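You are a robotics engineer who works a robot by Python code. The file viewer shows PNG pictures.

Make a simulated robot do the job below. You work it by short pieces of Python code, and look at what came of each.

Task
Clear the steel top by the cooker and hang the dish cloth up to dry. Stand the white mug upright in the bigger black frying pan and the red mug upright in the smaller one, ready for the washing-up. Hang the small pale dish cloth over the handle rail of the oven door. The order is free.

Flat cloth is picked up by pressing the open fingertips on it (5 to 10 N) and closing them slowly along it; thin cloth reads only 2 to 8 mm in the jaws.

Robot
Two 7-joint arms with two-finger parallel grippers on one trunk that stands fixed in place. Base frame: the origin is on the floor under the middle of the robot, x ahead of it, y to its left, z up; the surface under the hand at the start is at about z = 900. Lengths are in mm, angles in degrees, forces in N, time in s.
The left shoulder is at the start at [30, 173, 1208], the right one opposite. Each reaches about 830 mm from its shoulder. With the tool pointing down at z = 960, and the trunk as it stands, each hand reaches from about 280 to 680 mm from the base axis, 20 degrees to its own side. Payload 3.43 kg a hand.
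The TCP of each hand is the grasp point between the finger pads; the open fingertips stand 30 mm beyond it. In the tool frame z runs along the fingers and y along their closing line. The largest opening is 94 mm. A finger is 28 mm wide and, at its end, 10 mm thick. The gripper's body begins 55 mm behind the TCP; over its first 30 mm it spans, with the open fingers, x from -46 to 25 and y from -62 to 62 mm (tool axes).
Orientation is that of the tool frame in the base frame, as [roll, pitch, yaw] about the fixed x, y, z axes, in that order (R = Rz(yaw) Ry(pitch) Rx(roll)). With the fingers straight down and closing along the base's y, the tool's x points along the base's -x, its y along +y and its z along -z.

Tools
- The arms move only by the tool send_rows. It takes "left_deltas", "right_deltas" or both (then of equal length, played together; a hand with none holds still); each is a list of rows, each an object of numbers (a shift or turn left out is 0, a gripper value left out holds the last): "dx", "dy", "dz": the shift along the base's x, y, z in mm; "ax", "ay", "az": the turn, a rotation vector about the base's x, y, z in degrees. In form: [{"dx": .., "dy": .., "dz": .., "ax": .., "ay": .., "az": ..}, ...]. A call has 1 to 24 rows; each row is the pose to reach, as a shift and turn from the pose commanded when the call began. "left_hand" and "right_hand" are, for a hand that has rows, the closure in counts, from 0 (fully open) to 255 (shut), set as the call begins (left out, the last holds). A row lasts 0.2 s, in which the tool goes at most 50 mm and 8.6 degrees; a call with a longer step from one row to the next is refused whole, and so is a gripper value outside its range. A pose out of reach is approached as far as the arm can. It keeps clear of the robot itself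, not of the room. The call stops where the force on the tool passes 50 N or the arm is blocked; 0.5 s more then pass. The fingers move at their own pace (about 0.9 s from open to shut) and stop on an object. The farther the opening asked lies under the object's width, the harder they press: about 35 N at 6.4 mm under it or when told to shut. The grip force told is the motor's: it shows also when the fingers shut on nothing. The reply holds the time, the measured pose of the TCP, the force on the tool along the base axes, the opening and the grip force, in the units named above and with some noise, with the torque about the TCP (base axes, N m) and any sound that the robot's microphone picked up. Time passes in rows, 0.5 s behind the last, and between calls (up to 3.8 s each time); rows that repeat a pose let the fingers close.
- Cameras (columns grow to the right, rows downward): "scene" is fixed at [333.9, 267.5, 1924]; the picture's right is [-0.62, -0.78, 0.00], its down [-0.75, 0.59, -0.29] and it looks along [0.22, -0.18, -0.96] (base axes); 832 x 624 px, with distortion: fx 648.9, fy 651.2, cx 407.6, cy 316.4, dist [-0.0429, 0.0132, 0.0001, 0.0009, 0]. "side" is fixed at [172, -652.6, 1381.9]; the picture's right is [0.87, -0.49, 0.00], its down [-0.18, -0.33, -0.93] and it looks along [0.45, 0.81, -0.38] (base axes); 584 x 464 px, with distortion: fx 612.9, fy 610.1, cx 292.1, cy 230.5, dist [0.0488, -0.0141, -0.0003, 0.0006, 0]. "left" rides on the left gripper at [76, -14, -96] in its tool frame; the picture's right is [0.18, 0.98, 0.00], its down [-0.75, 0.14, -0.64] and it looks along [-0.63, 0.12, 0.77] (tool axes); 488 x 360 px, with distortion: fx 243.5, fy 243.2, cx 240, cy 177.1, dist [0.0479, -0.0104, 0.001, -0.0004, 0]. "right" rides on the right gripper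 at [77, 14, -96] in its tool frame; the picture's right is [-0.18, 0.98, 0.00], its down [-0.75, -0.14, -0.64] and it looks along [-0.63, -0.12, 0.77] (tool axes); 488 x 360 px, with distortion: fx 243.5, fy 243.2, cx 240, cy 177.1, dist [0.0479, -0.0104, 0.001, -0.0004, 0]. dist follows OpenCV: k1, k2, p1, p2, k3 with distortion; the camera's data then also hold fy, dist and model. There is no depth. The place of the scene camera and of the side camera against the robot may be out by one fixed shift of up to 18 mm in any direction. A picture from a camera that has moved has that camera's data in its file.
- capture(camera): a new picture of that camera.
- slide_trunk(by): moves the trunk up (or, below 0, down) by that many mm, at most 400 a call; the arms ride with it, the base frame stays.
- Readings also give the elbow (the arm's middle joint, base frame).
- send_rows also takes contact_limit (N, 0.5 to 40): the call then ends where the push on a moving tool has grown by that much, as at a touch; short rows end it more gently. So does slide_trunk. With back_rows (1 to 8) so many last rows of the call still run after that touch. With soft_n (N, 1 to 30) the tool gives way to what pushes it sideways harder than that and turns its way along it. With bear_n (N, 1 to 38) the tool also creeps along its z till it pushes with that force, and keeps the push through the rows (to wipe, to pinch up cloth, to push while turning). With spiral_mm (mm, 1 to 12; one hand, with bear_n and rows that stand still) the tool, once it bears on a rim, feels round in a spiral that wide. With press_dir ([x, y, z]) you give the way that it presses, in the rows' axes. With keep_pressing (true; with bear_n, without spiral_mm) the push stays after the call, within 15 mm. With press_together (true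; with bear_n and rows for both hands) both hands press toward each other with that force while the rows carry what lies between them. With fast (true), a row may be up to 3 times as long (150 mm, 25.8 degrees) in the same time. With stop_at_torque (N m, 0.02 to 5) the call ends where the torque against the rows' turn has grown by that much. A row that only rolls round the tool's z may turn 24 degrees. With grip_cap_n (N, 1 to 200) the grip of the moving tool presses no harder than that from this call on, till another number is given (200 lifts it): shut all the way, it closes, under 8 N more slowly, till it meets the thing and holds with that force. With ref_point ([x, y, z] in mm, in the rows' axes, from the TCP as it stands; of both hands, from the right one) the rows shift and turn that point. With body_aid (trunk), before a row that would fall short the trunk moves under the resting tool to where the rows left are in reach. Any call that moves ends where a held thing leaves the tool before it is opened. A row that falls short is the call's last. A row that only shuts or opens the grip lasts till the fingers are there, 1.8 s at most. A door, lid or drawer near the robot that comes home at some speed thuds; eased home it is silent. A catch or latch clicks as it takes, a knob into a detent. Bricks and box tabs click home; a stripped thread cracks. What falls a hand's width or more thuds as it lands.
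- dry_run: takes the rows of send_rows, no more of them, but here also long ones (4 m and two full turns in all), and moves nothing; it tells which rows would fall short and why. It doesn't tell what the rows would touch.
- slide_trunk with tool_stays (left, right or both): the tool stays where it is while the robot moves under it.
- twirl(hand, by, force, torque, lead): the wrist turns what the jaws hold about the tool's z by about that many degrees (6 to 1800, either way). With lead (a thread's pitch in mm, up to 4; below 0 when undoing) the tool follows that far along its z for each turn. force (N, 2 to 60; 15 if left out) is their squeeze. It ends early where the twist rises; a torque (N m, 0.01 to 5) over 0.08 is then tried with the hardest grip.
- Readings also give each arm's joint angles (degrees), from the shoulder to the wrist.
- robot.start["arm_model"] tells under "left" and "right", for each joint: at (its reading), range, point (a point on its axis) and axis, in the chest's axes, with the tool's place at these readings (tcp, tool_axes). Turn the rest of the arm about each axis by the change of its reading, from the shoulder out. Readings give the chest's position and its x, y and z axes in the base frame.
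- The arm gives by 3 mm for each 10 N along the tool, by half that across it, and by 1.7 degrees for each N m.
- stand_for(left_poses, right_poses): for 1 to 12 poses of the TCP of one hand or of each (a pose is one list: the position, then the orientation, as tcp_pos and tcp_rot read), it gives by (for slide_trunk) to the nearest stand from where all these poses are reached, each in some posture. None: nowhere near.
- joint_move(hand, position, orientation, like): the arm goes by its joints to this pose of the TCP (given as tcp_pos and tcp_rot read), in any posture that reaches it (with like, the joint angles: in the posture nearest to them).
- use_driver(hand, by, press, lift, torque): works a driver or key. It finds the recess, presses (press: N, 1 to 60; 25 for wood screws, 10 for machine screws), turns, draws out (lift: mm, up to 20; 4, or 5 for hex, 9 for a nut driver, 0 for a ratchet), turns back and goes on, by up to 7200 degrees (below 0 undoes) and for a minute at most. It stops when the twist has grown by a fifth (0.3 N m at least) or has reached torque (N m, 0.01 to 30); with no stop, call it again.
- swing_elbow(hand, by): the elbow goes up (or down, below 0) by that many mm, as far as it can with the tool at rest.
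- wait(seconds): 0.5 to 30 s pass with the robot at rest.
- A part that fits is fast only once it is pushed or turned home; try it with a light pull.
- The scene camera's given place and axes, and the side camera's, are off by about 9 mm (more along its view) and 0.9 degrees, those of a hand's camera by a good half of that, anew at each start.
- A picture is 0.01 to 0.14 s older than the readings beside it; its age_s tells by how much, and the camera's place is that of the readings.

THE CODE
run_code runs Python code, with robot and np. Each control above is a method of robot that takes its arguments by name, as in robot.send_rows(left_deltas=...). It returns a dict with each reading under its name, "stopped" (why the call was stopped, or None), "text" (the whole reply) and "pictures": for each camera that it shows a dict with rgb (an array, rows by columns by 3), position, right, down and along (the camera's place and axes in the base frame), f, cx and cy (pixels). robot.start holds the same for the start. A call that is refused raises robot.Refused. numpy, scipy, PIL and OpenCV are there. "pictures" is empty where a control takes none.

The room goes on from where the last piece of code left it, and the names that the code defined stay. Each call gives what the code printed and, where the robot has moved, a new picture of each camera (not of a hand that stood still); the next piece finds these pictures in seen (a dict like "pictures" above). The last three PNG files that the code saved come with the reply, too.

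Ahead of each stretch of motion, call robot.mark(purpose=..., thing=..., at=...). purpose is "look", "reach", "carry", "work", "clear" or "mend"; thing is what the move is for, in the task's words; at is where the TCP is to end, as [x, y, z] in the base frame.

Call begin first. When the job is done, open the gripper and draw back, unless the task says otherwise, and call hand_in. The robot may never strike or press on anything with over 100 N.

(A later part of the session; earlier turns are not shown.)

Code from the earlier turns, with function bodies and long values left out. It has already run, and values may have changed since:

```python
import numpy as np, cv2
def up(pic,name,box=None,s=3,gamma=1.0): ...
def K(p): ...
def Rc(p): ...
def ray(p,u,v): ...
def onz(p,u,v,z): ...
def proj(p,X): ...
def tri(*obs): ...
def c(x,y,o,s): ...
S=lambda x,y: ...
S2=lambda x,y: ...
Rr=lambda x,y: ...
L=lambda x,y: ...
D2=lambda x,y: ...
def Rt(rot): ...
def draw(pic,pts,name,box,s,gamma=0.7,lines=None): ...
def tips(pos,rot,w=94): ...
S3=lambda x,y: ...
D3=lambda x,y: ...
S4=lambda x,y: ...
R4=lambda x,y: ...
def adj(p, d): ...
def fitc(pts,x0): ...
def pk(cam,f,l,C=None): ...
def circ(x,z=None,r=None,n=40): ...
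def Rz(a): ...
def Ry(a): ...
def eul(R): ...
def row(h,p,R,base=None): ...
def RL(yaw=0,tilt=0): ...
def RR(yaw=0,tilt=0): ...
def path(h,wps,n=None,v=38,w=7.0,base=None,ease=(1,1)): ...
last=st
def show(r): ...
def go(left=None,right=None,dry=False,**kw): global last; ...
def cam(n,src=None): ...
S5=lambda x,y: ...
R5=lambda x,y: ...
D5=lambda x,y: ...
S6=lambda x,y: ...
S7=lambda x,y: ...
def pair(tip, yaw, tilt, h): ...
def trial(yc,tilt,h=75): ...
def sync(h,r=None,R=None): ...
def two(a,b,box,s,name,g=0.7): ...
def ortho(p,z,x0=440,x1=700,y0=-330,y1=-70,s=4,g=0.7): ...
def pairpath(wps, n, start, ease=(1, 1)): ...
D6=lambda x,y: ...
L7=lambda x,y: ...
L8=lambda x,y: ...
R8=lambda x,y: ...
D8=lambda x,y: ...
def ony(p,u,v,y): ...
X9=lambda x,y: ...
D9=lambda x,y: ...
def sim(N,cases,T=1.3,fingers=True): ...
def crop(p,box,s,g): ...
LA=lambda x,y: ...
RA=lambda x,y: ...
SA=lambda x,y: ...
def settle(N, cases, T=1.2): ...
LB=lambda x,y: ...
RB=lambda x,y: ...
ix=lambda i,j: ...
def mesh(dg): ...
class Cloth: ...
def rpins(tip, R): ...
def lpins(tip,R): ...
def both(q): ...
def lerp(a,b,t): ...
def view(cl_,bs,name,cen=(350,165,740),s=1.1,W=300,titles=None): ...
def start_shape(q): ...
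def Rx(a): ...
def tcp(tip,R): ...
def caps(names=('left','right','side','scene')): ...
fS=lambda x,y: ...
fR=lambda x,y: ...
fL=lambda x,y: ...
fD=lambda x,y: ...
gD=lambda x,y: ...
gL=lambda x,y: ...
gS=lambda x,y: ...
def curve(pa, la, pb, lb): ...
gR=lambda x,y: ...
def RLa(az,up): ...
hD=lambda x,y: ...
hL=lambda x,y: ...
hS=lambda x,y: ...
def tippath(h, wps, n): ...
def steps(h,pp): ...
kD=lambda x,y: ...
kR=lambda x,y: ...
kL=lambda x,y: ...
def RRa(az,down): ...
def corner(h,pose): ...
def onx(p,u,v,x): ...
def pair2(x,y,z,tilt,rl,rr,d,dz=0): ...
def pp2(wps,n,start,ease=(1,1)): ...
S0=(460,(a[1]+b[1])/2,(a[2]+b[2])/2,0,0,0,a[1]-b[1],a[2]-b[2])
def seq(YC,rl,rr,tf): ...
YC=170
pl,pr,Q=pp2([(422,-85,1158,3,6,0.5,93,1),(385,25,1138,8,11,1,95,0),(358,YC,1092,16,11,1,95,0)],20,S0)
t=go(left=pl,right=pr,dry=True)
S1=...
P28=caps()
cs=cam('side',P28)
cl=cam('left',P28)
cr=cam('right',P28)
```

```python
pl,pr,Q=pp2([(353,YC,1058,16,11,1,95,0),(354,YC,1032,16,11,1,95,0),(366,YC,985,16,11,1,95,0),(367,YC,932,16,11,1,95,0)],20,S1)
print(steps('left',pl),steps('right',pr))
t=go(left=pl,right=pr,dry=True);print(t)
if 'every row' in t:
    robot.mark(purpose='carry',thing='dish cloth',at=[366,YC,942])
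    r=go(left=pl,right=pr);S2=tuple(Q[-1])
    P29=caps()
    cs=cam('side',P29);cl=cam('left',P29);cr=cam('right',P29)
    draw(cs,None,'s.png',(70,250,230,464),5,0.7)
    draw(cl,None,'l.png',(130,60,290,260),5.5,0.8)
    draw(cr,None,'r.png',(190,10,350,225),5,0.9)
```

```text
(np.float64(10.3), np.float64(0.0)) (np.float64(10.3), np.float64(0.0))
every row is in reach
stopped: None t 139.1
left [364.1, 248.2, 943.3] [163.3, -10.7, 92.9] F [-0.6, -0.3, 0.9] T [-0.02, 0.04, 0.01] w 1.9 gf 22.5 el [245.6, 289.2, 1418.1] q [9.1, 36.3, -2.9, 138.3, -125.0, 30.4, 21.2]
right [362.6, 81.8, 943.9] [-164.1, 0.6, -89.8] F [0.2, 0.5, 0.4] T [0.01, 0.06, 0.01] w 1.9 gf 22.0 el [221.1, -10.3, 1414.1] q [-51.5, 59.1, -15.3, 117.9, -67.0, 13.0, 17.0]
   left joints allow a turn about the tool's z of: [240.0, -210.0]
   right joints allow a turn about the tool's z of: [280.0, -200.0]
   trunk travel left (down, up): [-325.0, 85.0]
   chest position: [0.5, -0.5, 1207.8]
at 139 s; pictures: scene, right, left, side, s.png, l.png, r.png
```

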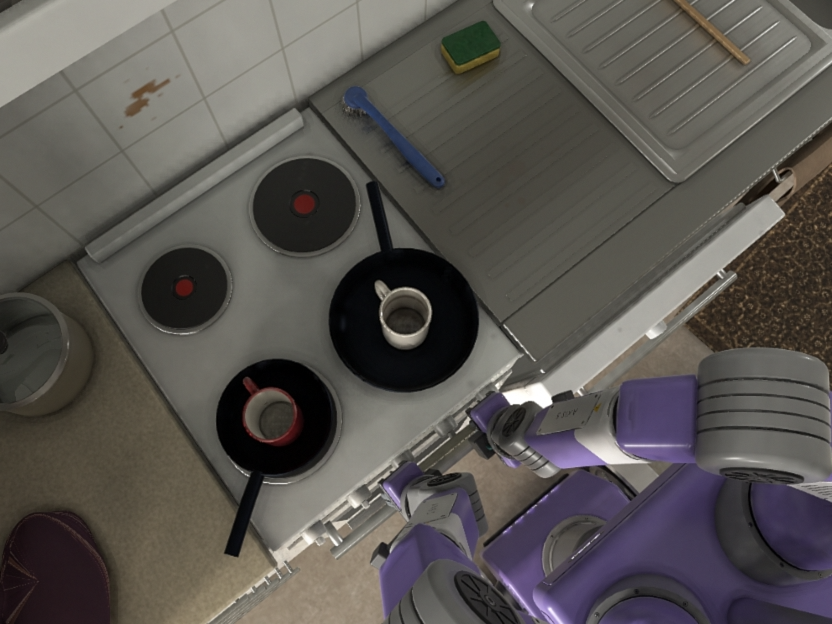

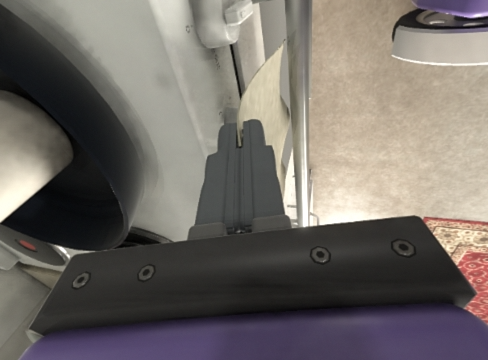

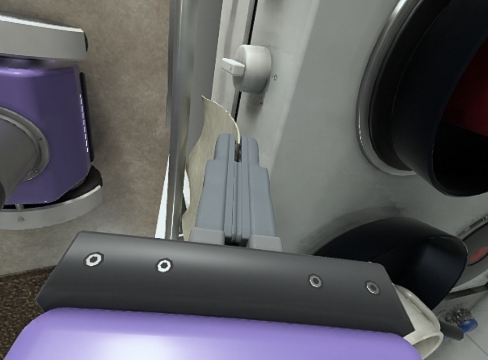

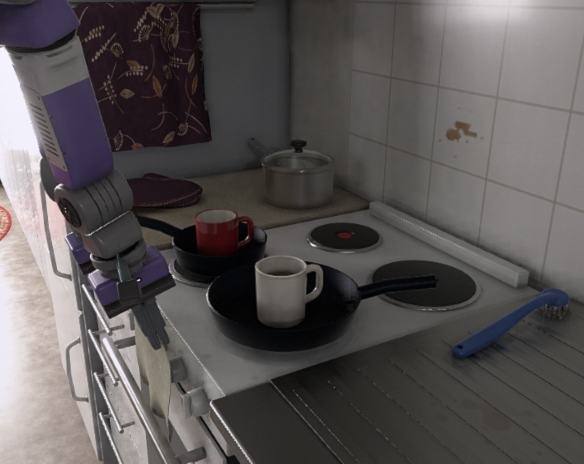

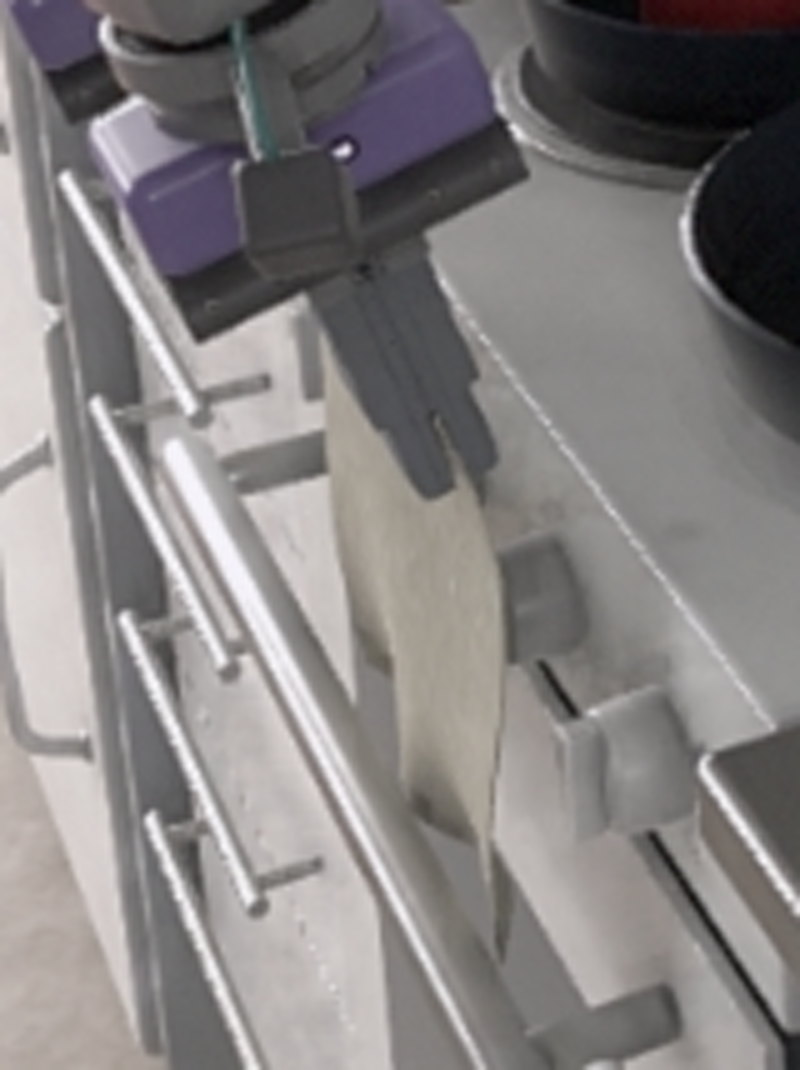

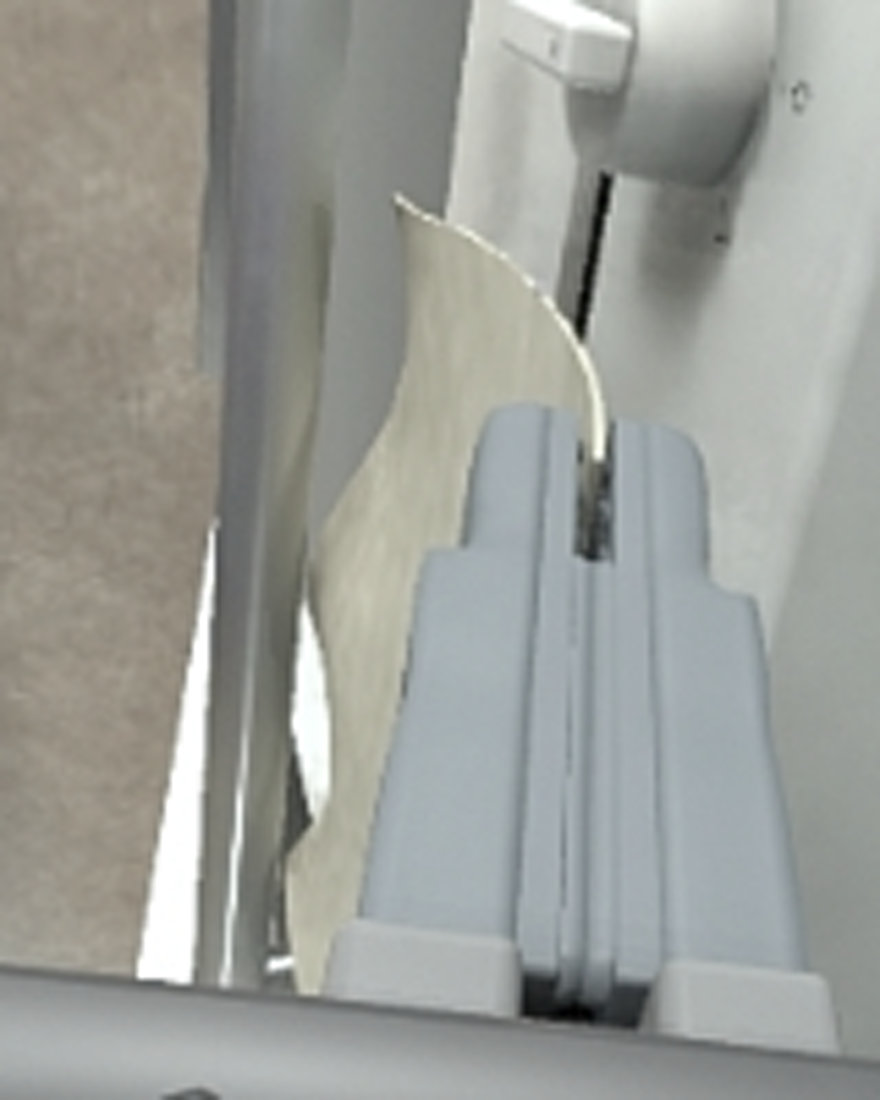

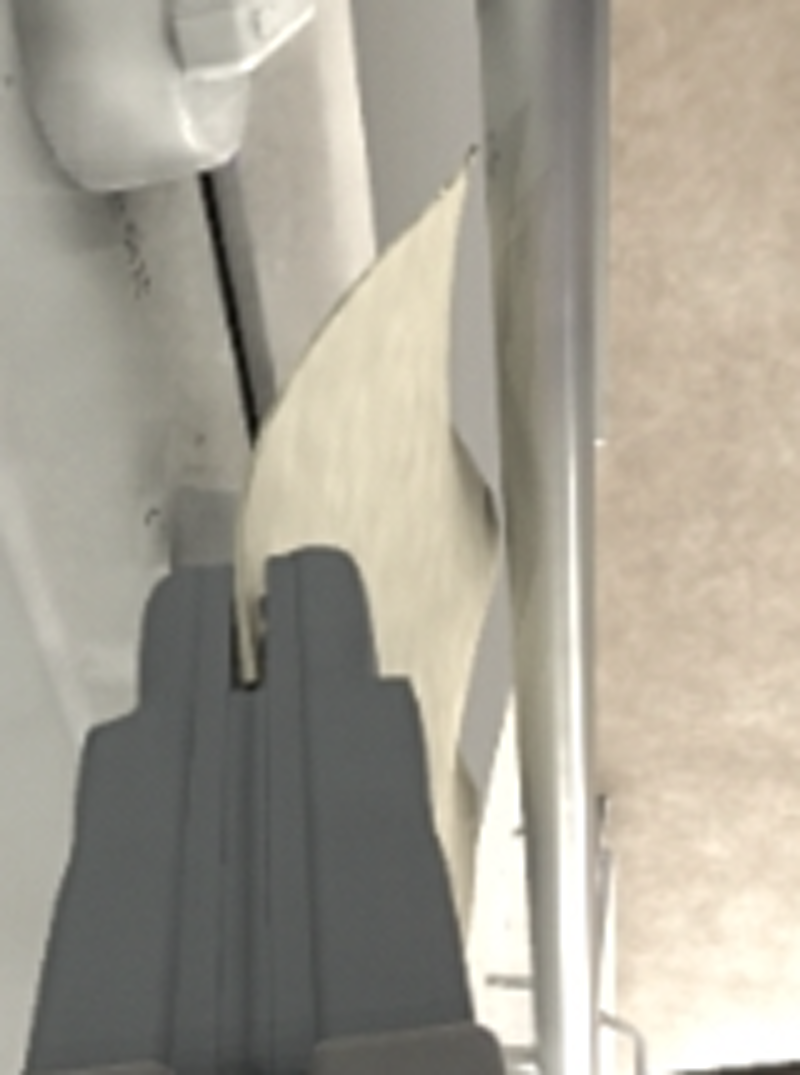

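```python
print('R hem',tri((cs,*c(500,958,(70,250),5)),(cr,*c(472,150,(190,10),5))))
print('L hem',tri((cs,*c(362,655,(70,250),5)),(cl,*c(396,196,(130,60),5.5))))
print('bulge',tri((cl,*c(310,565,(130,60),5.5)),(cr,*c(502,530,(190,10),5))))
print(S2)
def seq(Y,rl,rr,tf,xf,zf,d=95):
    return [(360,YC,900,17,11,1,95,0),(350,YC,874,18,11,1,95,0),(328,YC*.7+Y*.3,855,(18*2+tf)/3,(22+rl)/3,rr,95,0),(xf+6,Y,820,(18+2*tf)/3,(11+2*rl)/3,rr,d,0),(xf,Y,zf,tf,rl,rr,d,0)]
for rl,rr in ((11,1),(6,0),(0,0)):
  for tf,xf,zf in ((22,310,781),(28,305,778),(34,300,775),(40,296,772)):
        pl,pr,Q=pp2(seq(YC,rl,rr,tf,xf,zf),20,S2)
        print(rl,rr,tf,go(left=pl,right=pr,dry=True)[:260].replace('\n',' | '))
```

```text
R hem (array([369.3,  67.9, 748.3]), [1.4, 1.4])
L hem (array([382.8, 252.2, 736.5]), [2.8, 2.8])
bulge (array([372. , 158.5, 737.2]), [1.4, 1.4])
(np.float64(367.0), np.float64(170.0), np.float64(931.9999999999999), np.float64(16.0), np.float64(11.0), np.float64(1.0), np.float64(95.0), np.float64(0.0))
11 1 22 every row is in reach
11 1 28 left hand would fall short: row 16, 17, 18, 19, 20 (row 16: joint 5 at its end (1 is at the shoulder); short by 7.0 mm and 1.0 degrees; another posture of the arm reaches the last pose; with body_aid the robot looks for a place from which the rows are in reach
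11 1 34 left hand would fall short: row 14, 15, 16, 17, 18, 19, 20 (row 14: joint 5 at its end (1 is at the shoulder); short by 11.0 mm and 1.0 degrees; the last pose is in reach with the trunk moved by 50.0 mm; with body_aid the robot looks for a place from which the
11 1 40 left hand would fall short: row 12, 13, 14, 15, 16, 17, 18, 19, 20 (row 12: joint 4, 5 at its end (1 is at the shoulder); short by 8.0 mm and 1.0 degrees; the last pose is in reach with the trunk moved by 50.0 mm; with body_aid the robot looks for a place from
6 0 22 every row is in reach
6 0 28 left hand would fall short: row 16, 17, 18, 19, 20 (row 16: joint 5 at its end (1 is at the shoulder); short by 8.0 mm and 1.0 degrees; another posture of the arm reaches the last pose; with body_aid the robot looks for a place from which the rows are in reach
6 0 34 left hand would fall short: row 13, 14, 15, 16, 17, 18, 19, 20 (row 13: joint 5 at its end (1 is at the shoulder); short by 4.0 mm and 1.0 degrees; another posture of the arm reaches the last pose; with body_aid the robot looks for a place from which the rows 
6 0 40 left hand would fall short: row 12, 13, 14, 15, 16, 17, 18, 19, 20 (row 12: joint 5 at its end (1 is at the shoulder); short by 5.0 mm and 1.0 degrees; another posture of the arm reaches the last pose; with body_aid the robot looks for a place from which the r
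0 0 22 every row is in reach
0 0 28 every row is in reach
0 0 34 left hand would fall short: row 14, 15, 16, 17, 18, 19, 20 (row 14: joint 5 at its end (1 is at the shoulder); short by 7.0 mm and 1.0 degrees; another posture of the arm reaches the last pose; with body_aid the robot looks for a place from which the rows are 
0 0 40 left hand would fall short: row 13, 14, 15, 16, 17, 18, 19, 20 (row 13: joint 5 at its end (1 is at the shoulder); short by 13.0 mm and 2.0 degrees; another posture of the arm reaches the last pose; with body_aid the robot looks for a place from which the rows
at 139 s; pictures: scene, side
```

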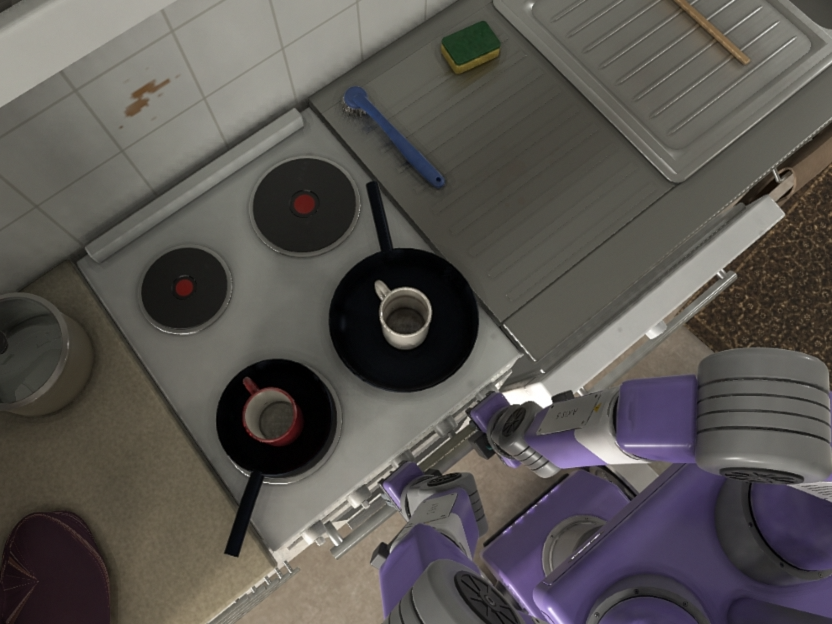

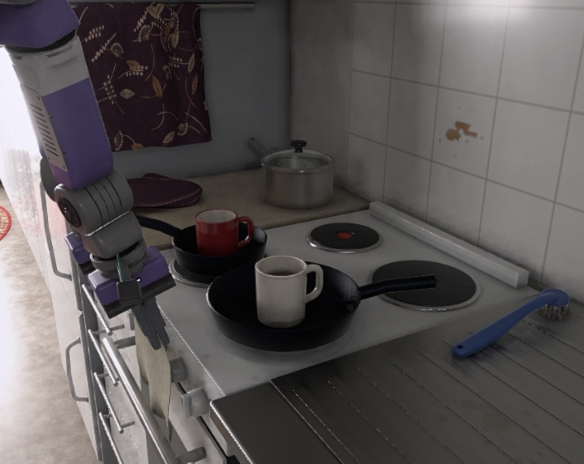

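```python
import time
def chain(ends,ks,mus,N=5,Lc=193.,damp=2.0,T1=2.5,T2=2.5,dt=1e-3,fing=True):
    # vectorised 2D PBD; ends: (B,3) x,z,tilt of the held edge
    B=len(ends);L=Lc/(N-1);g=9810.;C=np.array([358.5,748.]);R=12.
    m=np.ones(N);m[[0,-1]]=.5;m*=4/m.sum()
    X=np.zeros((B,N,2));t0=np.radians(18)
    X[:,0]=[356,874];X[:,1]=X[:,0]+L*np.array([np.sin(t0),-np.cos(t0)])
    for i in range(2,N):X[:,i]=X[:,i-1]+[0,-L]
    X[:,2:,0]=np.maximum(X[:,2:,0],371)
    V=np.zeros_like(X);held=None
    def hand(s):
        s=s*s*(3-2*s);a=np.array([356,874.]);e=ends[:,:2];cpt=np.c_[e[:,0]+2,np.full(B,858.)]
        return (1-s)**2*a+2*s*(1-s)*cpt+s*s*e,np.radians(18+(ends[:,2]-18)*s)
    n1=int((T1+.5)/dt)
    for it in range(int((T1+.5+T2)/dt)):
        w=np.tile(1/m,(B,1));F=np.zeros_like(X);F[:,:,1]-=g*m
        E=X[:,1:]-X[:,:-1];ang=np.arctan2(E[...,1],E[...,0]);th=(np.diff(ang,axis=1)+np.pi)%(2*np.pi)-np.pi
        tq=ks[:,None]*g*48.25*(48.25/L)*th;Nn=np.stack([-E[...,1],E[...,0]],-1)/(E**2).sum(-1,keepdims=True)
        f1=tq[...,None]*Nn[:,:-1];f2=tq[...,None]*Nn[:,1:]
        F[:,:-2]-=f1;F[:,1:-1]+=f1+f2;F[:,2:]-=f2
        V+=dt*F/m[None,:,None];V*=1-damp*dt;P=X+dt*V
        if it<n1:
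            p,tl=hand(min(1,it*dt/T1));P[:,0]=p;P[:,1]=p+L*np.c_[np.sin(tl),-np.cos(tl)];w[:,:2]=0
        if it==n1:held=X.copy()
        for _ in range(2):
            for i in range(N-1):
                if it<n1 and i==0:continue
                d=P[:,i+1]-P[:,i];l=np.linalg.norm(d,axis=1);cc=((l-L)/l/(w[:,i]+w[:,i+1]))[:,None]*d
                P[:,i]+=w[:,i,None]*cc;P[:,i+1]-=w[:,i+1,None]*cc
                d=P[:,i+1]-P[:,i];s=np.clip(((C-P[:,i])*d).sum(1)/(d*d).sum(1),0,1);q=P[:,i]+s[:,None]*d-C;l=np.linalg.norm(q,axis=1);pen=np.maximum(R-l,0)
                if pen.max()>0:
                    nn=q/l[:,None];tt=np.c_[-nn[:,1],nn[:,0]];dq=(1-s)[:,None]*(P[:,i]-X[:,i])+s[:,None]*(P[:,i+1]-X[:,i+1]);sl=(dq*tt).sum(1)
                    cor=pen[:,None]*nn-np.clip(sl,-mus*pen,mus*pen)[:,None]*tt;ww=w[:,i]*(1-s)**2+w[:,i+1]*s**2+1e-9
                    P[:,i]+=(w[:,i]*(1-s)/ww)[:,None]*cor;P[:,i+1]+=(w[:,i+1]*s/ww)[:,None]*cor
            P[:,:,0]=np.minimum(P[:,:,0],404)
        V=(P-X)/dt;X=P
    return held,X
xs=[285,295,303,310,318,326];zs=[765,772,780,788,796,804,815]
par=[(k,mu) for k in(0.05,0.15,0.35) for mu in(0.05,0.15,0.35)]
cases=[(x,z,22,k,mu) for k,mu in par for z in zs for x in xs];A=np.array(cases,float)
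t_=time.time();H,Xf=chain(A[:,:3],A[:,3],A[:,4]);print(time.time()-t_)
for j,(k,mu) in enumerate(par):
    print('k',k,'mu',mu,xs)
    for i,z in enumerate(zs):
        o=j*len(zs)*len(xs)+i*len(xs);s=''
        for q in range(len(xs)):
            Xq=Xf[o+q];ok=Xq[:,1].max()>750
            s+=(' %4.0f/%4.0f'%(H[o+q,2,0]-358.5,Xq[0,1]-Xq[-1,1]) if ok else ' %4.0f/%4s'%(H[o+q,2,0]-358.5,'F' if Xq[:,0].mean()<358 else 'B'))
        print(z,s)
```

```text
12.809995889663696
k 0.05 mu 0.05 [285, 295, 303, 310, 318, 326]
765   -27/   F  -21/   F  -15/   2   -7/   2   -6/   1  -10/   1
772   -23/   F  -14/   2   -6/   2   -2/   2   -3/   1   -9/   1
780   -17/   2   -7/   2    1/   2    4/   2    4/   1   -6/   1
788   -13/   2   -2/   2    6/   2   11/   2   13/   2    2/   1
796   -10/   2    1/   2    9/   2   16/   2   22/   F   22/   F
804    -8/   2    3/   2   11/   2   18/   F   26/   F   34/   F
815    -7/   2    3/   2    9/   F   16/   F   22/   F   27/   F
k 0.05 mu 0.15 [285, 295, 303, 310, 318, 326]
765   -26/   F  -20/   F  -13/   7   -6/   7   -6/   7  -10/   7
772   -22/   F  -14/   7   -5/   7   -2/   7   -3/   7   -9/   7
780   -17/   7   -7/   7    1/   7    4/   7    4/   7   -6/   7
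788   -13/   7   -2/   7    6/   7   11/   7   13/   7    2/   7
796   -10/   7    1/   7    9/   7   16/   7   22/   F   22/   F
804    -8/   7    3/   7   11/   7   18/   F   26/   F   34/   F
815    -7/   7    3/   7    9/   7   16/   F   22/   F   27/   F
k 0.05 mu 0.35 [285, 295, 303, 310, 318, 326]
765   -25/   F  -18/   F  -11/  17   -6/  18   -6/  16  -10/  16
772   -21/   F  -12/  14   -4/  16   -2/  13   -3/  11   -9/  13
780   -16/   F   -6/  14    1/  12    4/  11    4/  12   -6/  13
788   -12/  17   -1/  12    6/  12   11/   9   13/   8    2/  13
796   -10/  15    1/  11    9/  11   16/  13   22/   F   22/   F
804    -8/  14    3/  11   11/  12   18/  14   26/   F   34/   F
815    -7/  14    3/  11    9/  11   16/  14   22/   B   27/   F
k 0.15 mu 0.05 [285, 295, 303, 310, 318, 326]
765   -26/   F  -20/   F  -14/   1   -7/   1   -6/   1  -10/   2
772   -22/   F  -13/   1   -5/   1   -2/   1   -3/   1   -9/   2
780   -17/   1   -7/   1    1/   1    4/   2    4/   2   -6/   2
788   -13/   1   -2/   1    6/   2   11/   2   13/   2    2/   2
796   -10/   1    1/   1    9/   2   16/   F   22/   F   22/   F
804    -8/   1    3/   1   11/   2   18/   F   26/   F   34/   F
815    -7/   1    2/   F    9/   F   16/   F   22/   F   27/   F
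k 0.15 mu 0.15 [285, 295, 303, 310, 318, 326]
765   -25/   F  -19/   F  -13/   7   -6/   7   -6/   7  -10/   7
772   -21/   F  -13/   7   -5/   7   -2/   7   -3/   7   -9/   7
780   -17/   7   -7/   7    1/   7    4/   6    4/   6   -6/   7
788   -13/   7   -2/   7    6/   7   11/   6   13/   7    2/   7
796   -10/   7    1/   7    9/   6   16/   F   22/   F   22/   F
804    -8/   7    3/   7   11/   6   18/   F   26/   F   34/   F
815    -7/   7    2/   7    9/   F   16/   F   22/   F   27/   F
k 0.15 mu 0.35 [285, 295, 303, 310, 318, 326]
765   -24/   F  -17/   F  -11/  18   -6/  17   -6/  15  -10/  14
772   -20/   F  -12/  18   -4/  17   -2/  13   -3/   9   -9/  12
780   -16/   F   -6/  17    1/  13    4/   8    4/   8   -6/  10
788   -12/  15   -1/  16    6/  11   11/  10   13/   F    2/  12
796   -10/  17    1/  14    9/   9   16/   F   22/   F   22/   F
804    -8/  17    3/  13   11/  10   18/   F   26/   F   34/   F
815    -7/  17    3/  13    9/  13   16/   F   22/   F   27/   F
k 0.35 mu 0.05 [285, 295, 303, 310, 318, 326]
765   -25/   F  -19/   F  -13/   5   -6/   5   -6/   5  -10/   5
772   -21/   F  -13/   5   -5/   5   -2/   5   -3/   5   -9/   5
780   -16/   5   -7/   5    1/   5    4/   F    4/   F   -6/   5
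788   -12/   5   -2/   5    6/   5   11/   F   13/   F    2/   F
796   -10/   5    1/   5    9/   F   16/   F   22/   F   22/   F
804    -8/   5    3/   F   11/   F   18/   F   26/   F   34/   F
815    -7/   B    2/   F    9/   F   16/   F   22/   B   27/   F
k 0.35 mu 0.15 [285, 295, 303, 310, 318, 326]
765   -24/   F  -18/   F  -12/   8   -6/   8   -6/   8  -10/   8
772   -21/   F  -13/   8   -5/   8   -2/   8   -3/   8   -9/   8
780   -16/   8   -7/   8    1/   8    4/   7    4/   B   -6/   7
788   -13/   8   -2/   8    6/   8   11/   F   13/   F    2/   F
796   -10/   8    1/   8    9/   B   16/   F   22/   F   22/   F
804    -8/   8    3/   8   11/   8   18/   F   26/   F   34/   F
815    -7/   8    2/   F    9/   F   16/   F   22/   F   27/   F
k 0.35 mu 0.35 [285, 295, 303, 310, 318, 326]
765   -23/   F  -17/   F  -11/  18   -6/  18   -6/  12  -10/  17
772   -20/   F  -12/   F   -4/  15   -2/   9   -3/  14   -9/  15
780   -16/   F   -6/   9    1/  10    4/  15    4/  18   -6/  18
788   -12/  13   -1/   8    6/  15   11/   F   13/   F    2/   F
796    -9/   7    2/   8    9/   9   16/   F   22/   F   22/   F
804    -8/  14    3/   8   11/   8   18/   B   26/   F   34/   F
815    -7/  18    2/  14    9/   9   16/   F   22/   F   27/   F
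at 139 s; pictures: none, as the robot has not moved
```

```python
for tf in (25,24,23,22):
    wps=[(360,YC,900,17,11,1,95,0),(347,YC,868,18,11,1,95,1),(322,YC,845,20,11,1,95,2),(309,YC,812,22,10,1,94,3),(307,YC,778,tf,10,1,94,4)]
    pl,pr,Q=pp2(wps,24,S2)
    t=go(left=pl,right=pr,dry=True);print(tf,t[:200])
    if 'every row' in t:break
print(steps('left',pl),steps('right',pr))
print(pl[-1][0]+30*pl[-1][1][:,2],pr[-1][0]+30*pr[-1][1][:,2])
if 'every row' in t:
    robot.mark(purpose='carry',thing='dish cloth',at=[float(v) for v in (pl[-1][0]+pr[-1][0])/2])
    r=go(left=pl,right=pr);S3=tuple(Q[-1])
    P30=caps()
    cs=cam('side',P30);cl=cam('left',P30);cr=cam('right',P30)
    draw(cs,None,'s.png',(40,280,230,464),5,0.7)
    draw(cl,None,'l.png',(150,30,370,260),4.5,0.8)
    draw(cr,None,'r.png',(110,10,330,240),4.5,0.9)
```

```text
25 left hand would fall short: row 22, 23, 24 (row 22: joint 5 at its end (1 is at the shoulder); short by 3.0 mm and 0.0 degrees; another posture of the arm reaches the last pose; with body_aid the robo
24 every row is in reach
(np.float64(9.1), np.float64(0.6)) (np.float64(9.1), np.float64(0.6))
[312.66338655 254.5354147  765.27982553] [315.69797229  83.93236081 758.46403437]
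stopped: None t 145.8
left [302.3, 248.5, 793.1] [155.7, -9.1, 94.1] F [-0.2, 0.5, -0.2] T [0.03, 0.03, -0.01] w 1.9 gf 22.5 el [166.1, 460.1, 1142.5] q [67.7, 78.5, 29.2, 135.3, -163.7, 71.9, 6.2]
right [303.7, 83.0, 788.4] [-155.7, 0.8, -89.9] F [-0.6, -0.6, 0.2] T [-0.01, 0.03, -0.01] w 1.9 gf 22.6 el [131.4, 131.7, 1256.0] q [-74.2, 95.1, -25.8, 114.7, 9.0, -19.1, -28.4]
   left joints allow a turn about the tool's z of: [190.0, -180.0]
   right joints allow a turn about the tool's z of: [330.0, 0.0]
   trunk travel left (down, up): [-325.0, 85.0]
   chest position: [0.5, 0.7, 1209.1]
at 146 s; pictures: scene, right, left, side, s.png, l.png, r.png
```

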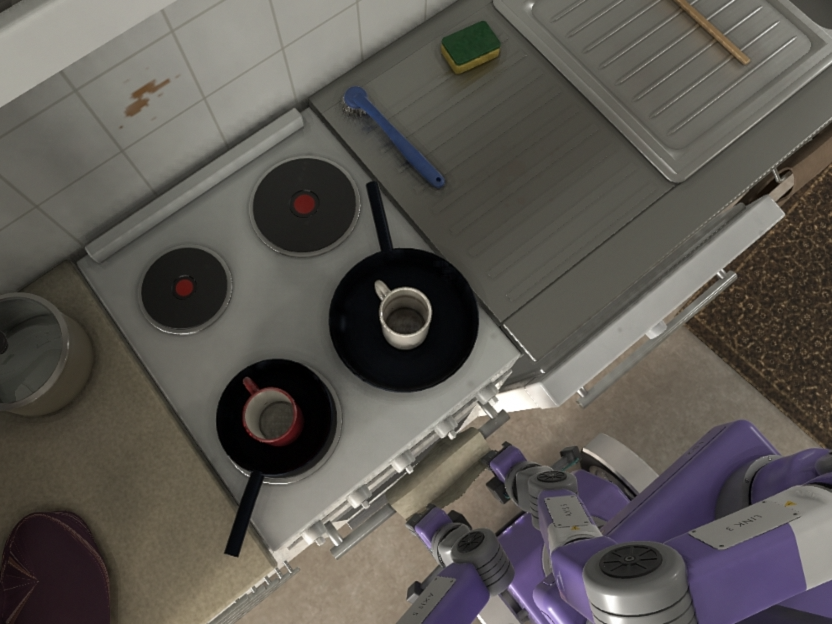

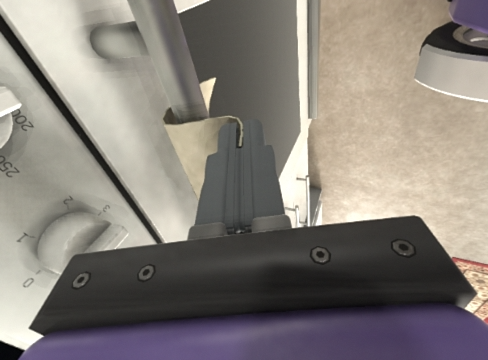

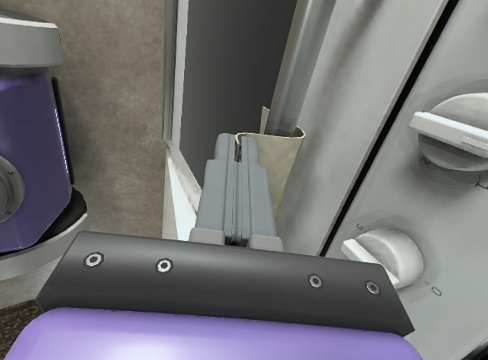

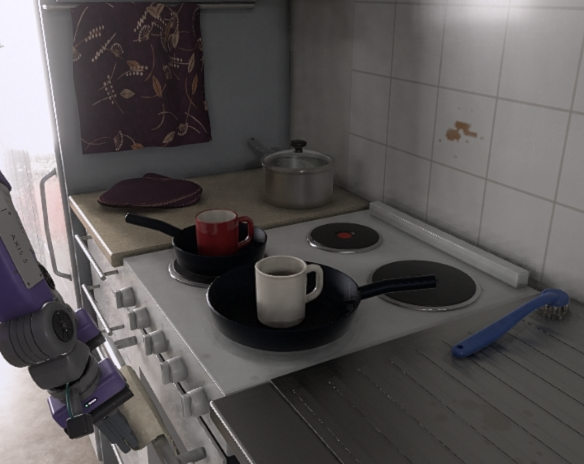

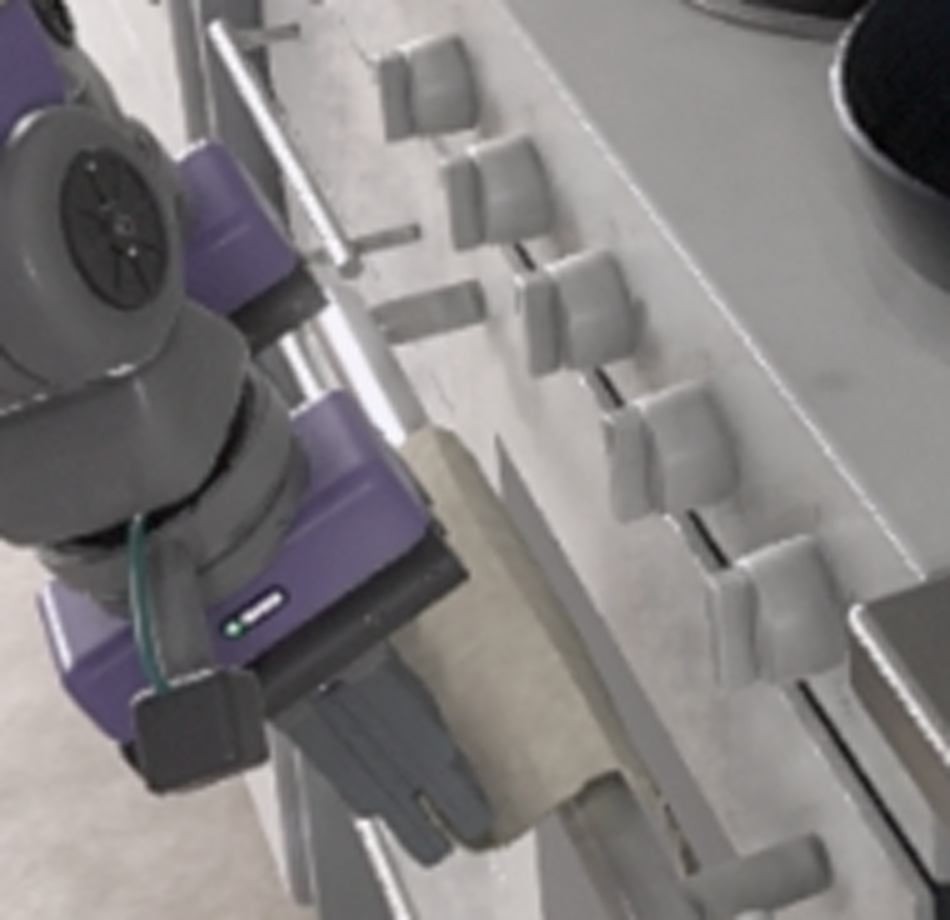

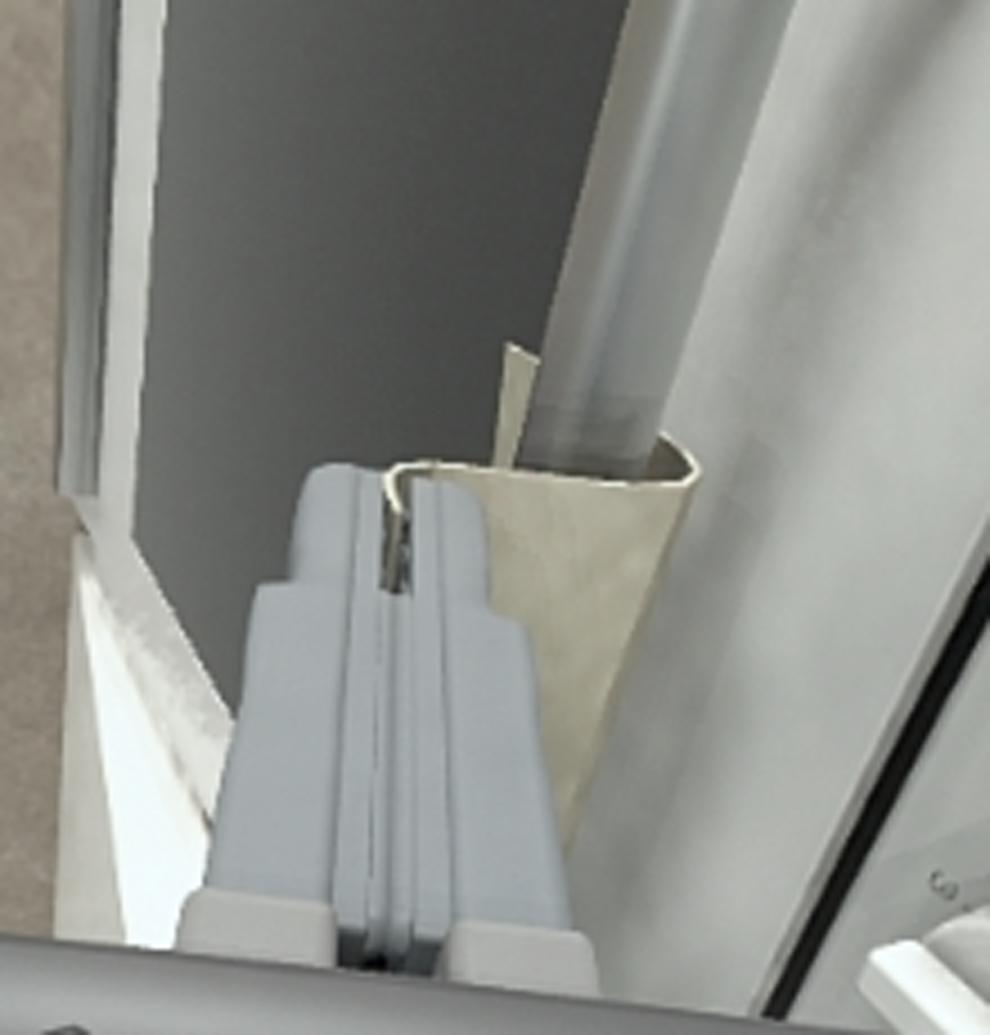

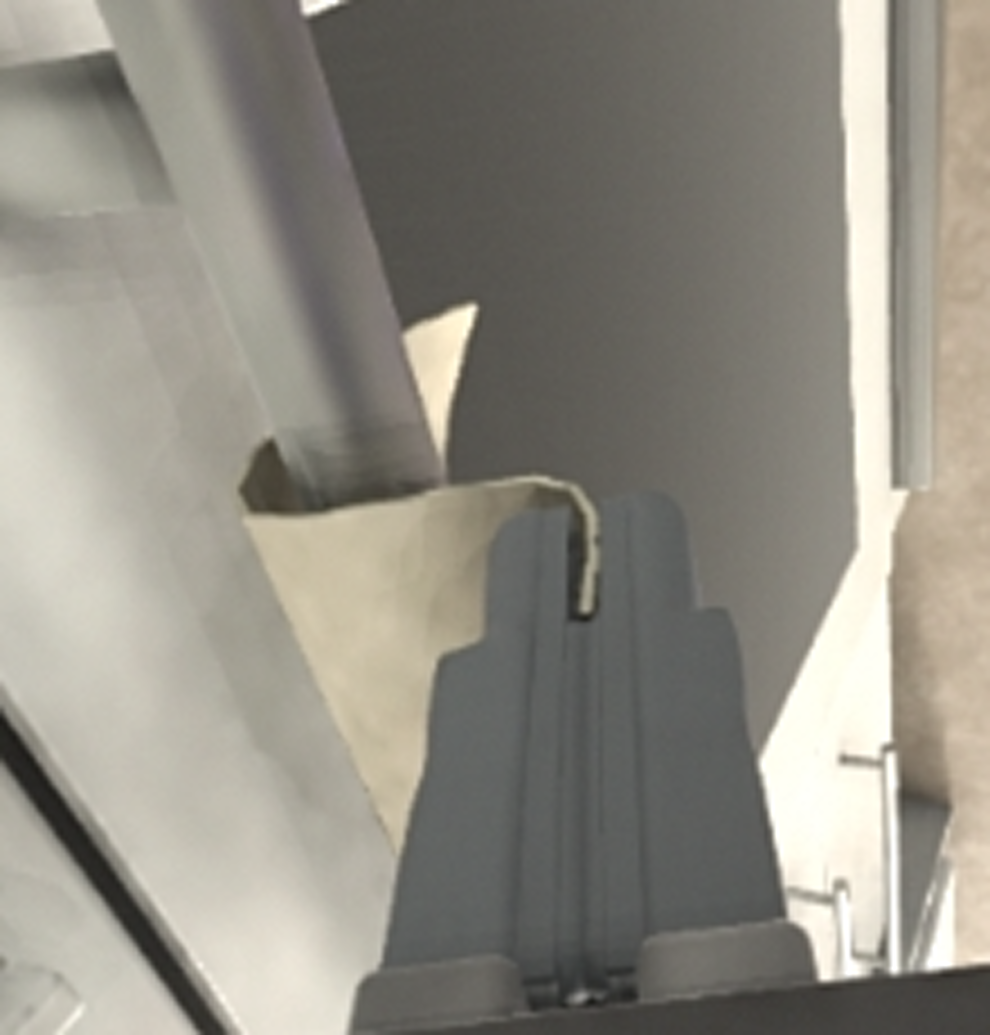

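```python
P31=caps()
cs=cam('side',P31);cl=cam('left',P31);cr=cam('right',P31);cc=cam('scene',P31)
So=(40,280)
print('R apex',tri((cs,*c(618,770,So,5)),(cr,*c(240,490,(110,10),4.5))))
print('R apex2',tri((cs,*c(598,775,So,5)),(cr,*c(246,514,(110,10),4.5))))
print('R V',tri((cs,*c(478,850,So,5)),(cr,*c(570,487,(110,10),4.5))))
print('R hem',tri((cs,*c(692,868,So,5)),(cr,*c(477,305,(110,10),4.5))))
print('L apex',tri((cs,*c(440,428,So,5)),(cl,*c(699,472,(150,30),4.5))))
def prof(cm,pts,o,y):
    q=np.array([ony(cm,*c(*p,o,4.5),y) for p in pts]);print(q[:,[0,2]].round(1).tolist(),'len',np.r_[0,np.cumsum(np.linalg.norm(np.diff(q,axis=0),axis=1))].round(0))
for y in (68,72): prof(cr,[(585,612),(594,540),(570,487),(535,478),(440,487),(310,514),(246,514),(240,490),(272,440),(405,335),(477,305)],(110,10),y)
for y in (258,263): prof(cl,[(397,515),(387,478),(400,465),(440,465),(520,471),(645,484),(685,482),(699,472),(690,455),(660,432),(538,360),(507,344)],(150,30),y)
draw(cc,None,'c.png',(360,390,540,550),6,0.8)
draw(cl,None,'l.png',(220,90,330,170),9,0.8)
draw(cr,None,'r.png',(150,65,260,155),9,0.9)
```

```text
R apex (array([357.7,  61.6, 771.1]), [0.2, 0.2])
R apex2 (array([351.9,  60.8, 774.9]), [1.8, 1.8])
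R V (array([317. ,  66.5, 757.3]), [0.7, 0.7])
R hem (array([371.6,  69.8, 707.5]), [12.7, 12.7])
L apex (array([363.9, 268.2, 766.7]), [2.7, 2.7])
[[304.9, 781.3], [310.1, 767.4], [318.8, 755.7], [324.8, 753.7], [337.5, 757.0], [353.2, 765.4], [363.6, 766.4], [369.5, 760.3], [375.0, 745.3], [374.8, 705.9], [366.9, 693.2]] len [  0.  15.  29.  36.  49.  67.  77.  86. 102. 141. 156.]
[[308.2, 776.0], [313.7, 761.2], [322.9, 748.7], [329.3, 746.6], [342.9, 750.1], [359.6, 759.1], [370.6, 760.1], [376.9, 753.6], [382.8, 737.6], [382.5, 695.7], [374.2, 682.2]] len [  0.  16.  31.  38.  52.  71.  82.  91. 108. 150. 166.]
[[320.2, 759.3], [325.1, 745.6], [330.0, 740.1], [337.7, 739.8], [352.3, 741.9], [375.6, 747.2], [385.6, 746.1], [393.0, 741.3], [397.8, 732.6], [400.0, 719.9], [399.3, 673.0], [397.7, 660.9]] len [  0.  15.  22.  30.  44.  68.  78.  87.  97. 110. 157. 169.]
[[314.0, 770.2], [318.4, 757.6], [322.9, 752.6], [329.9, 752.3], [343.3, 754.2], [364.7, 759.1], [373.9, 758.1], [380.6, 753.7], [385.0, 745.7], [387.1, 734.1], [386.4, 691.1], [385.0, 680.0]] len [  0.  13.  20.  27.  41.  63.  72.  80.  89. 101. 144. 155.]
at 146 s; pictures: c.png, l.png, r.png
```

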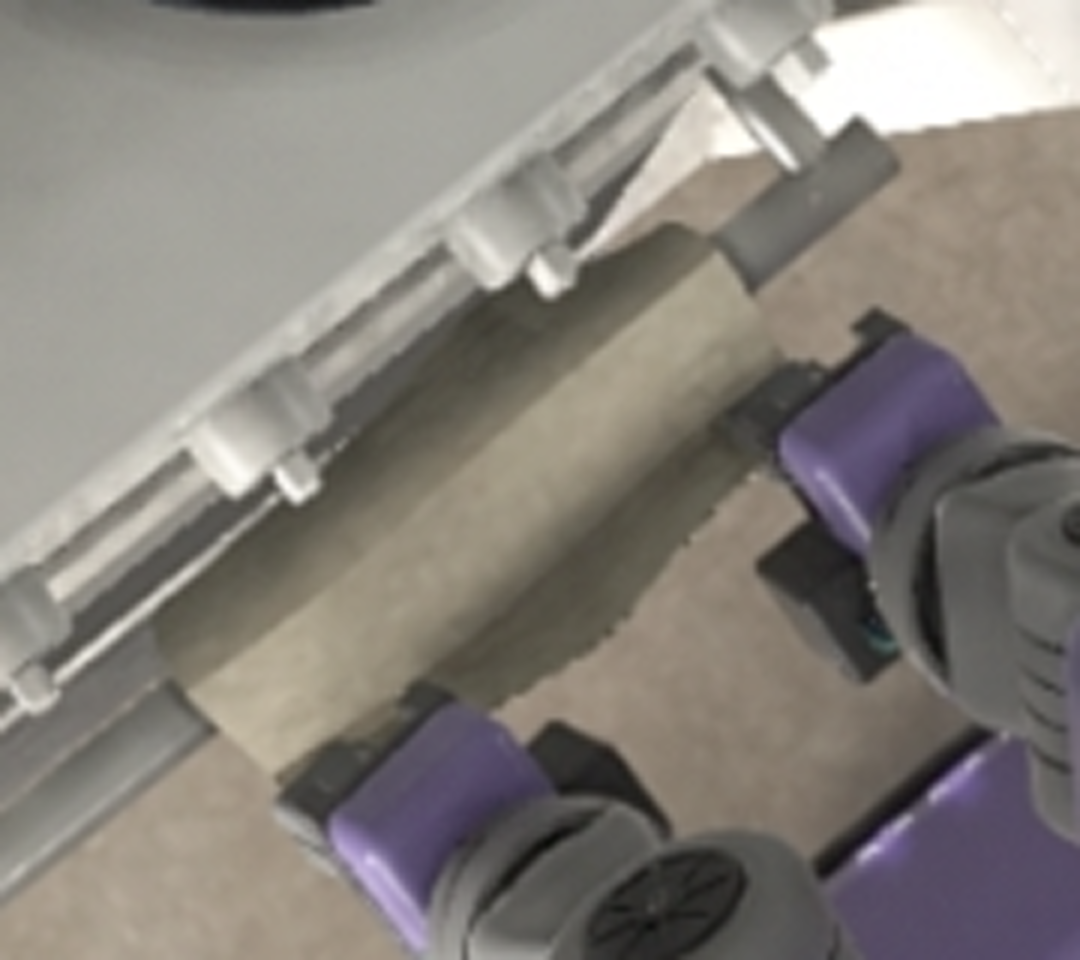

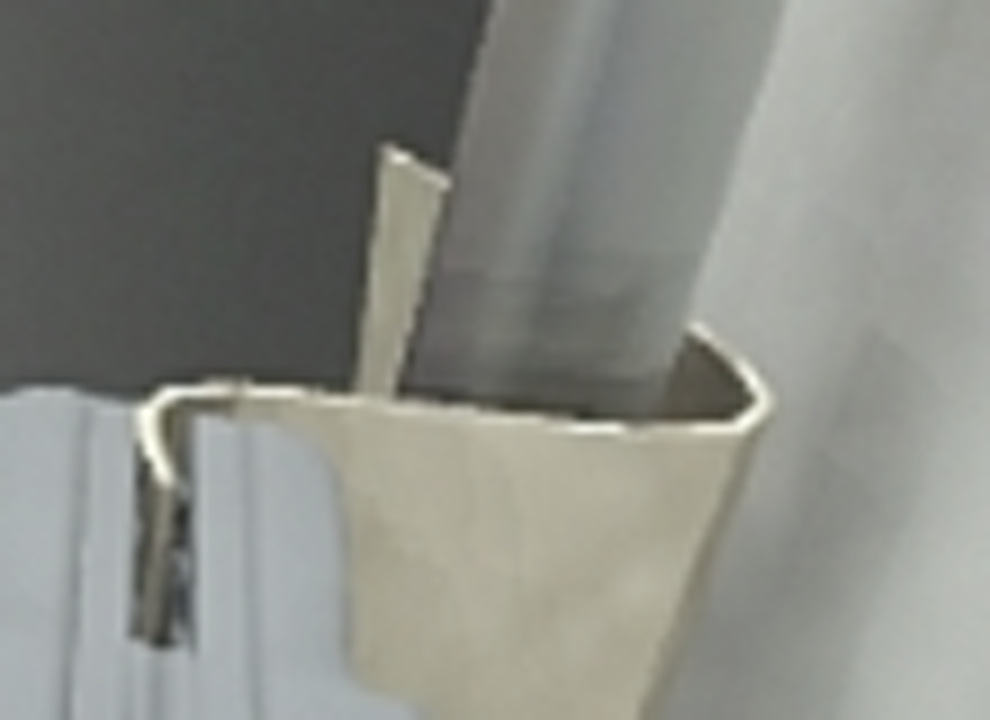

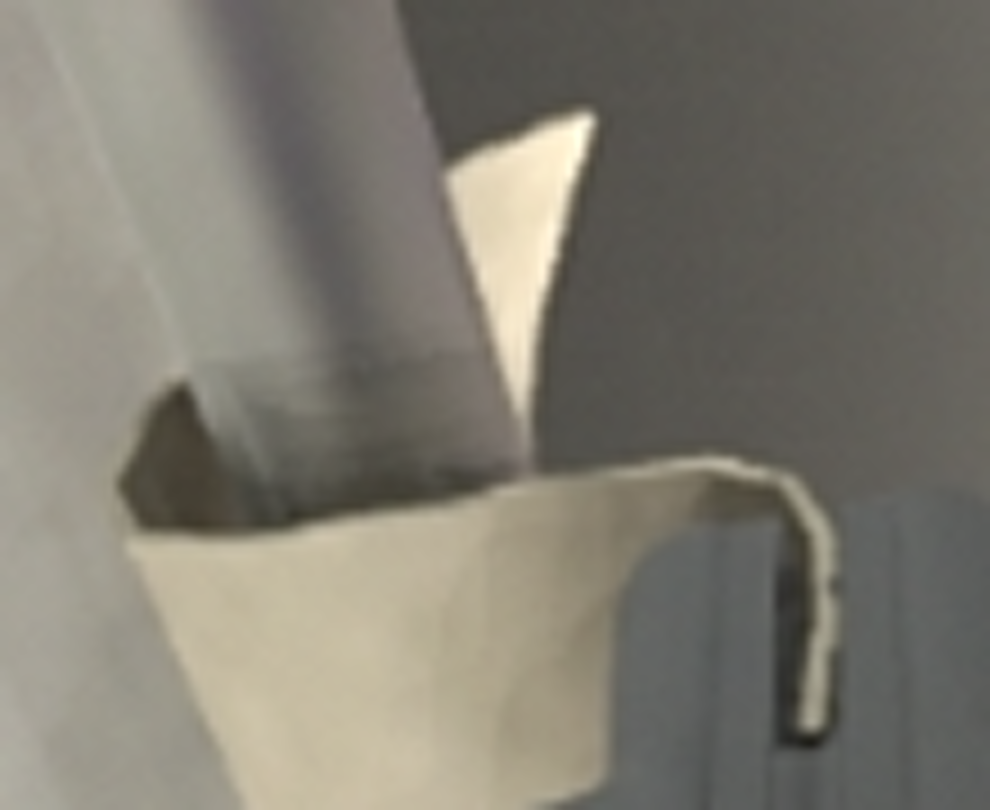

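```python
Co=(360,390)
print('L apex',tri((cc,*c(190,690,Co,6)),(cl,*c(765,410,(220,90),9))))
print('R apex',tri((cc,*c(718,245,Co,6)),(cr,*c(125,515,(150,65),9))))
print('L V',tri((cc,*c(275,778,Co,6)),(cl,*c(170,390,(220,90),9))))
print('R V',tri((cc,*c(783,355,Co,6)),(cr,*c(740,465,(150,65),9))))
for p in [(190,690),(330,570),(470,450),(600,345),(718,245)]: print('crest',onz(cc,*c(*p,Co,6),768).round(1))
for p in [(165,668),(155,625),(230,540),(330,450),(480,305),(580,255),(665,222)]: print('back',onz(cc,*c(*p,Co,6),700).round(1))
for p in [(495,705),(560,668),(615,625),(690,540),(755,475)]: print('front',onz(cc,*c(*p,Co,6),770).round(1))
for p in [(715,240),(752,292),(163,680),(212,730),(860,120),(900,165)]: print('rail',onz(cc,*c(*p,Co,6),748).round(1))
for x in (368,374,380,386): print(x,onx(cl,*c(388,148,(220,90),9),x),onx(cr,*c(595,112,(150,65),9),x))
```

```text
L apex (array([360.3, 269. , 773.2]), [1.6, 1.6])
R apex (array([364.3,  67.6, 765.3]), [0.5, 0.5])
L V (array([325.2, 262.6, 749.5]), [1.0, 1.0])
R V (array([327. ,  71.1, 747.7]), [0.8, 0.8])
crest [359.8 267.6 768. ]
crest [361.4 215.6 768. ]
crest [363.  162.7 768. ]
crest [363.  114.1 768. ]
crest [364.   68.4 768. ]
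back [370.8 270.4 700. ]
back [382.6 265.2 700. ]
back [388.4 231.9 700. ]
back [390.8 191.2 700. ]
back [396.7 127.4 700. ]
back [389.5  93.3 700. ]
back [381.1  65.9 700. ]
front [303.1 201.7 770. ]
front [299.6 180.7 770. ]
front [299.1 160.8 770. ]
front [304.1 128.8 770. ]
front [306.6 102.4 770. ]
rail [366.1  64.9 748. ]
rail [347.5  66.1 748. ]
rail [367.2 272.3 748. ]
rail [347.4 269.6 748. ]
rail [366.7   7.5 748. ]
rail [349.    6.7 748. ]
368 [368.  269.9 706. ] [368.   68.4 691.3]
374 [374.  267.5 697. ] [374.   71.7 682.2]
380 [380.  265.2 688.1] [380.   75.  673.1]
386 [386.  262.8 679.1] [386.   78.3 664.1]
at 146 s; pictures: none, as the robot has not moved
```

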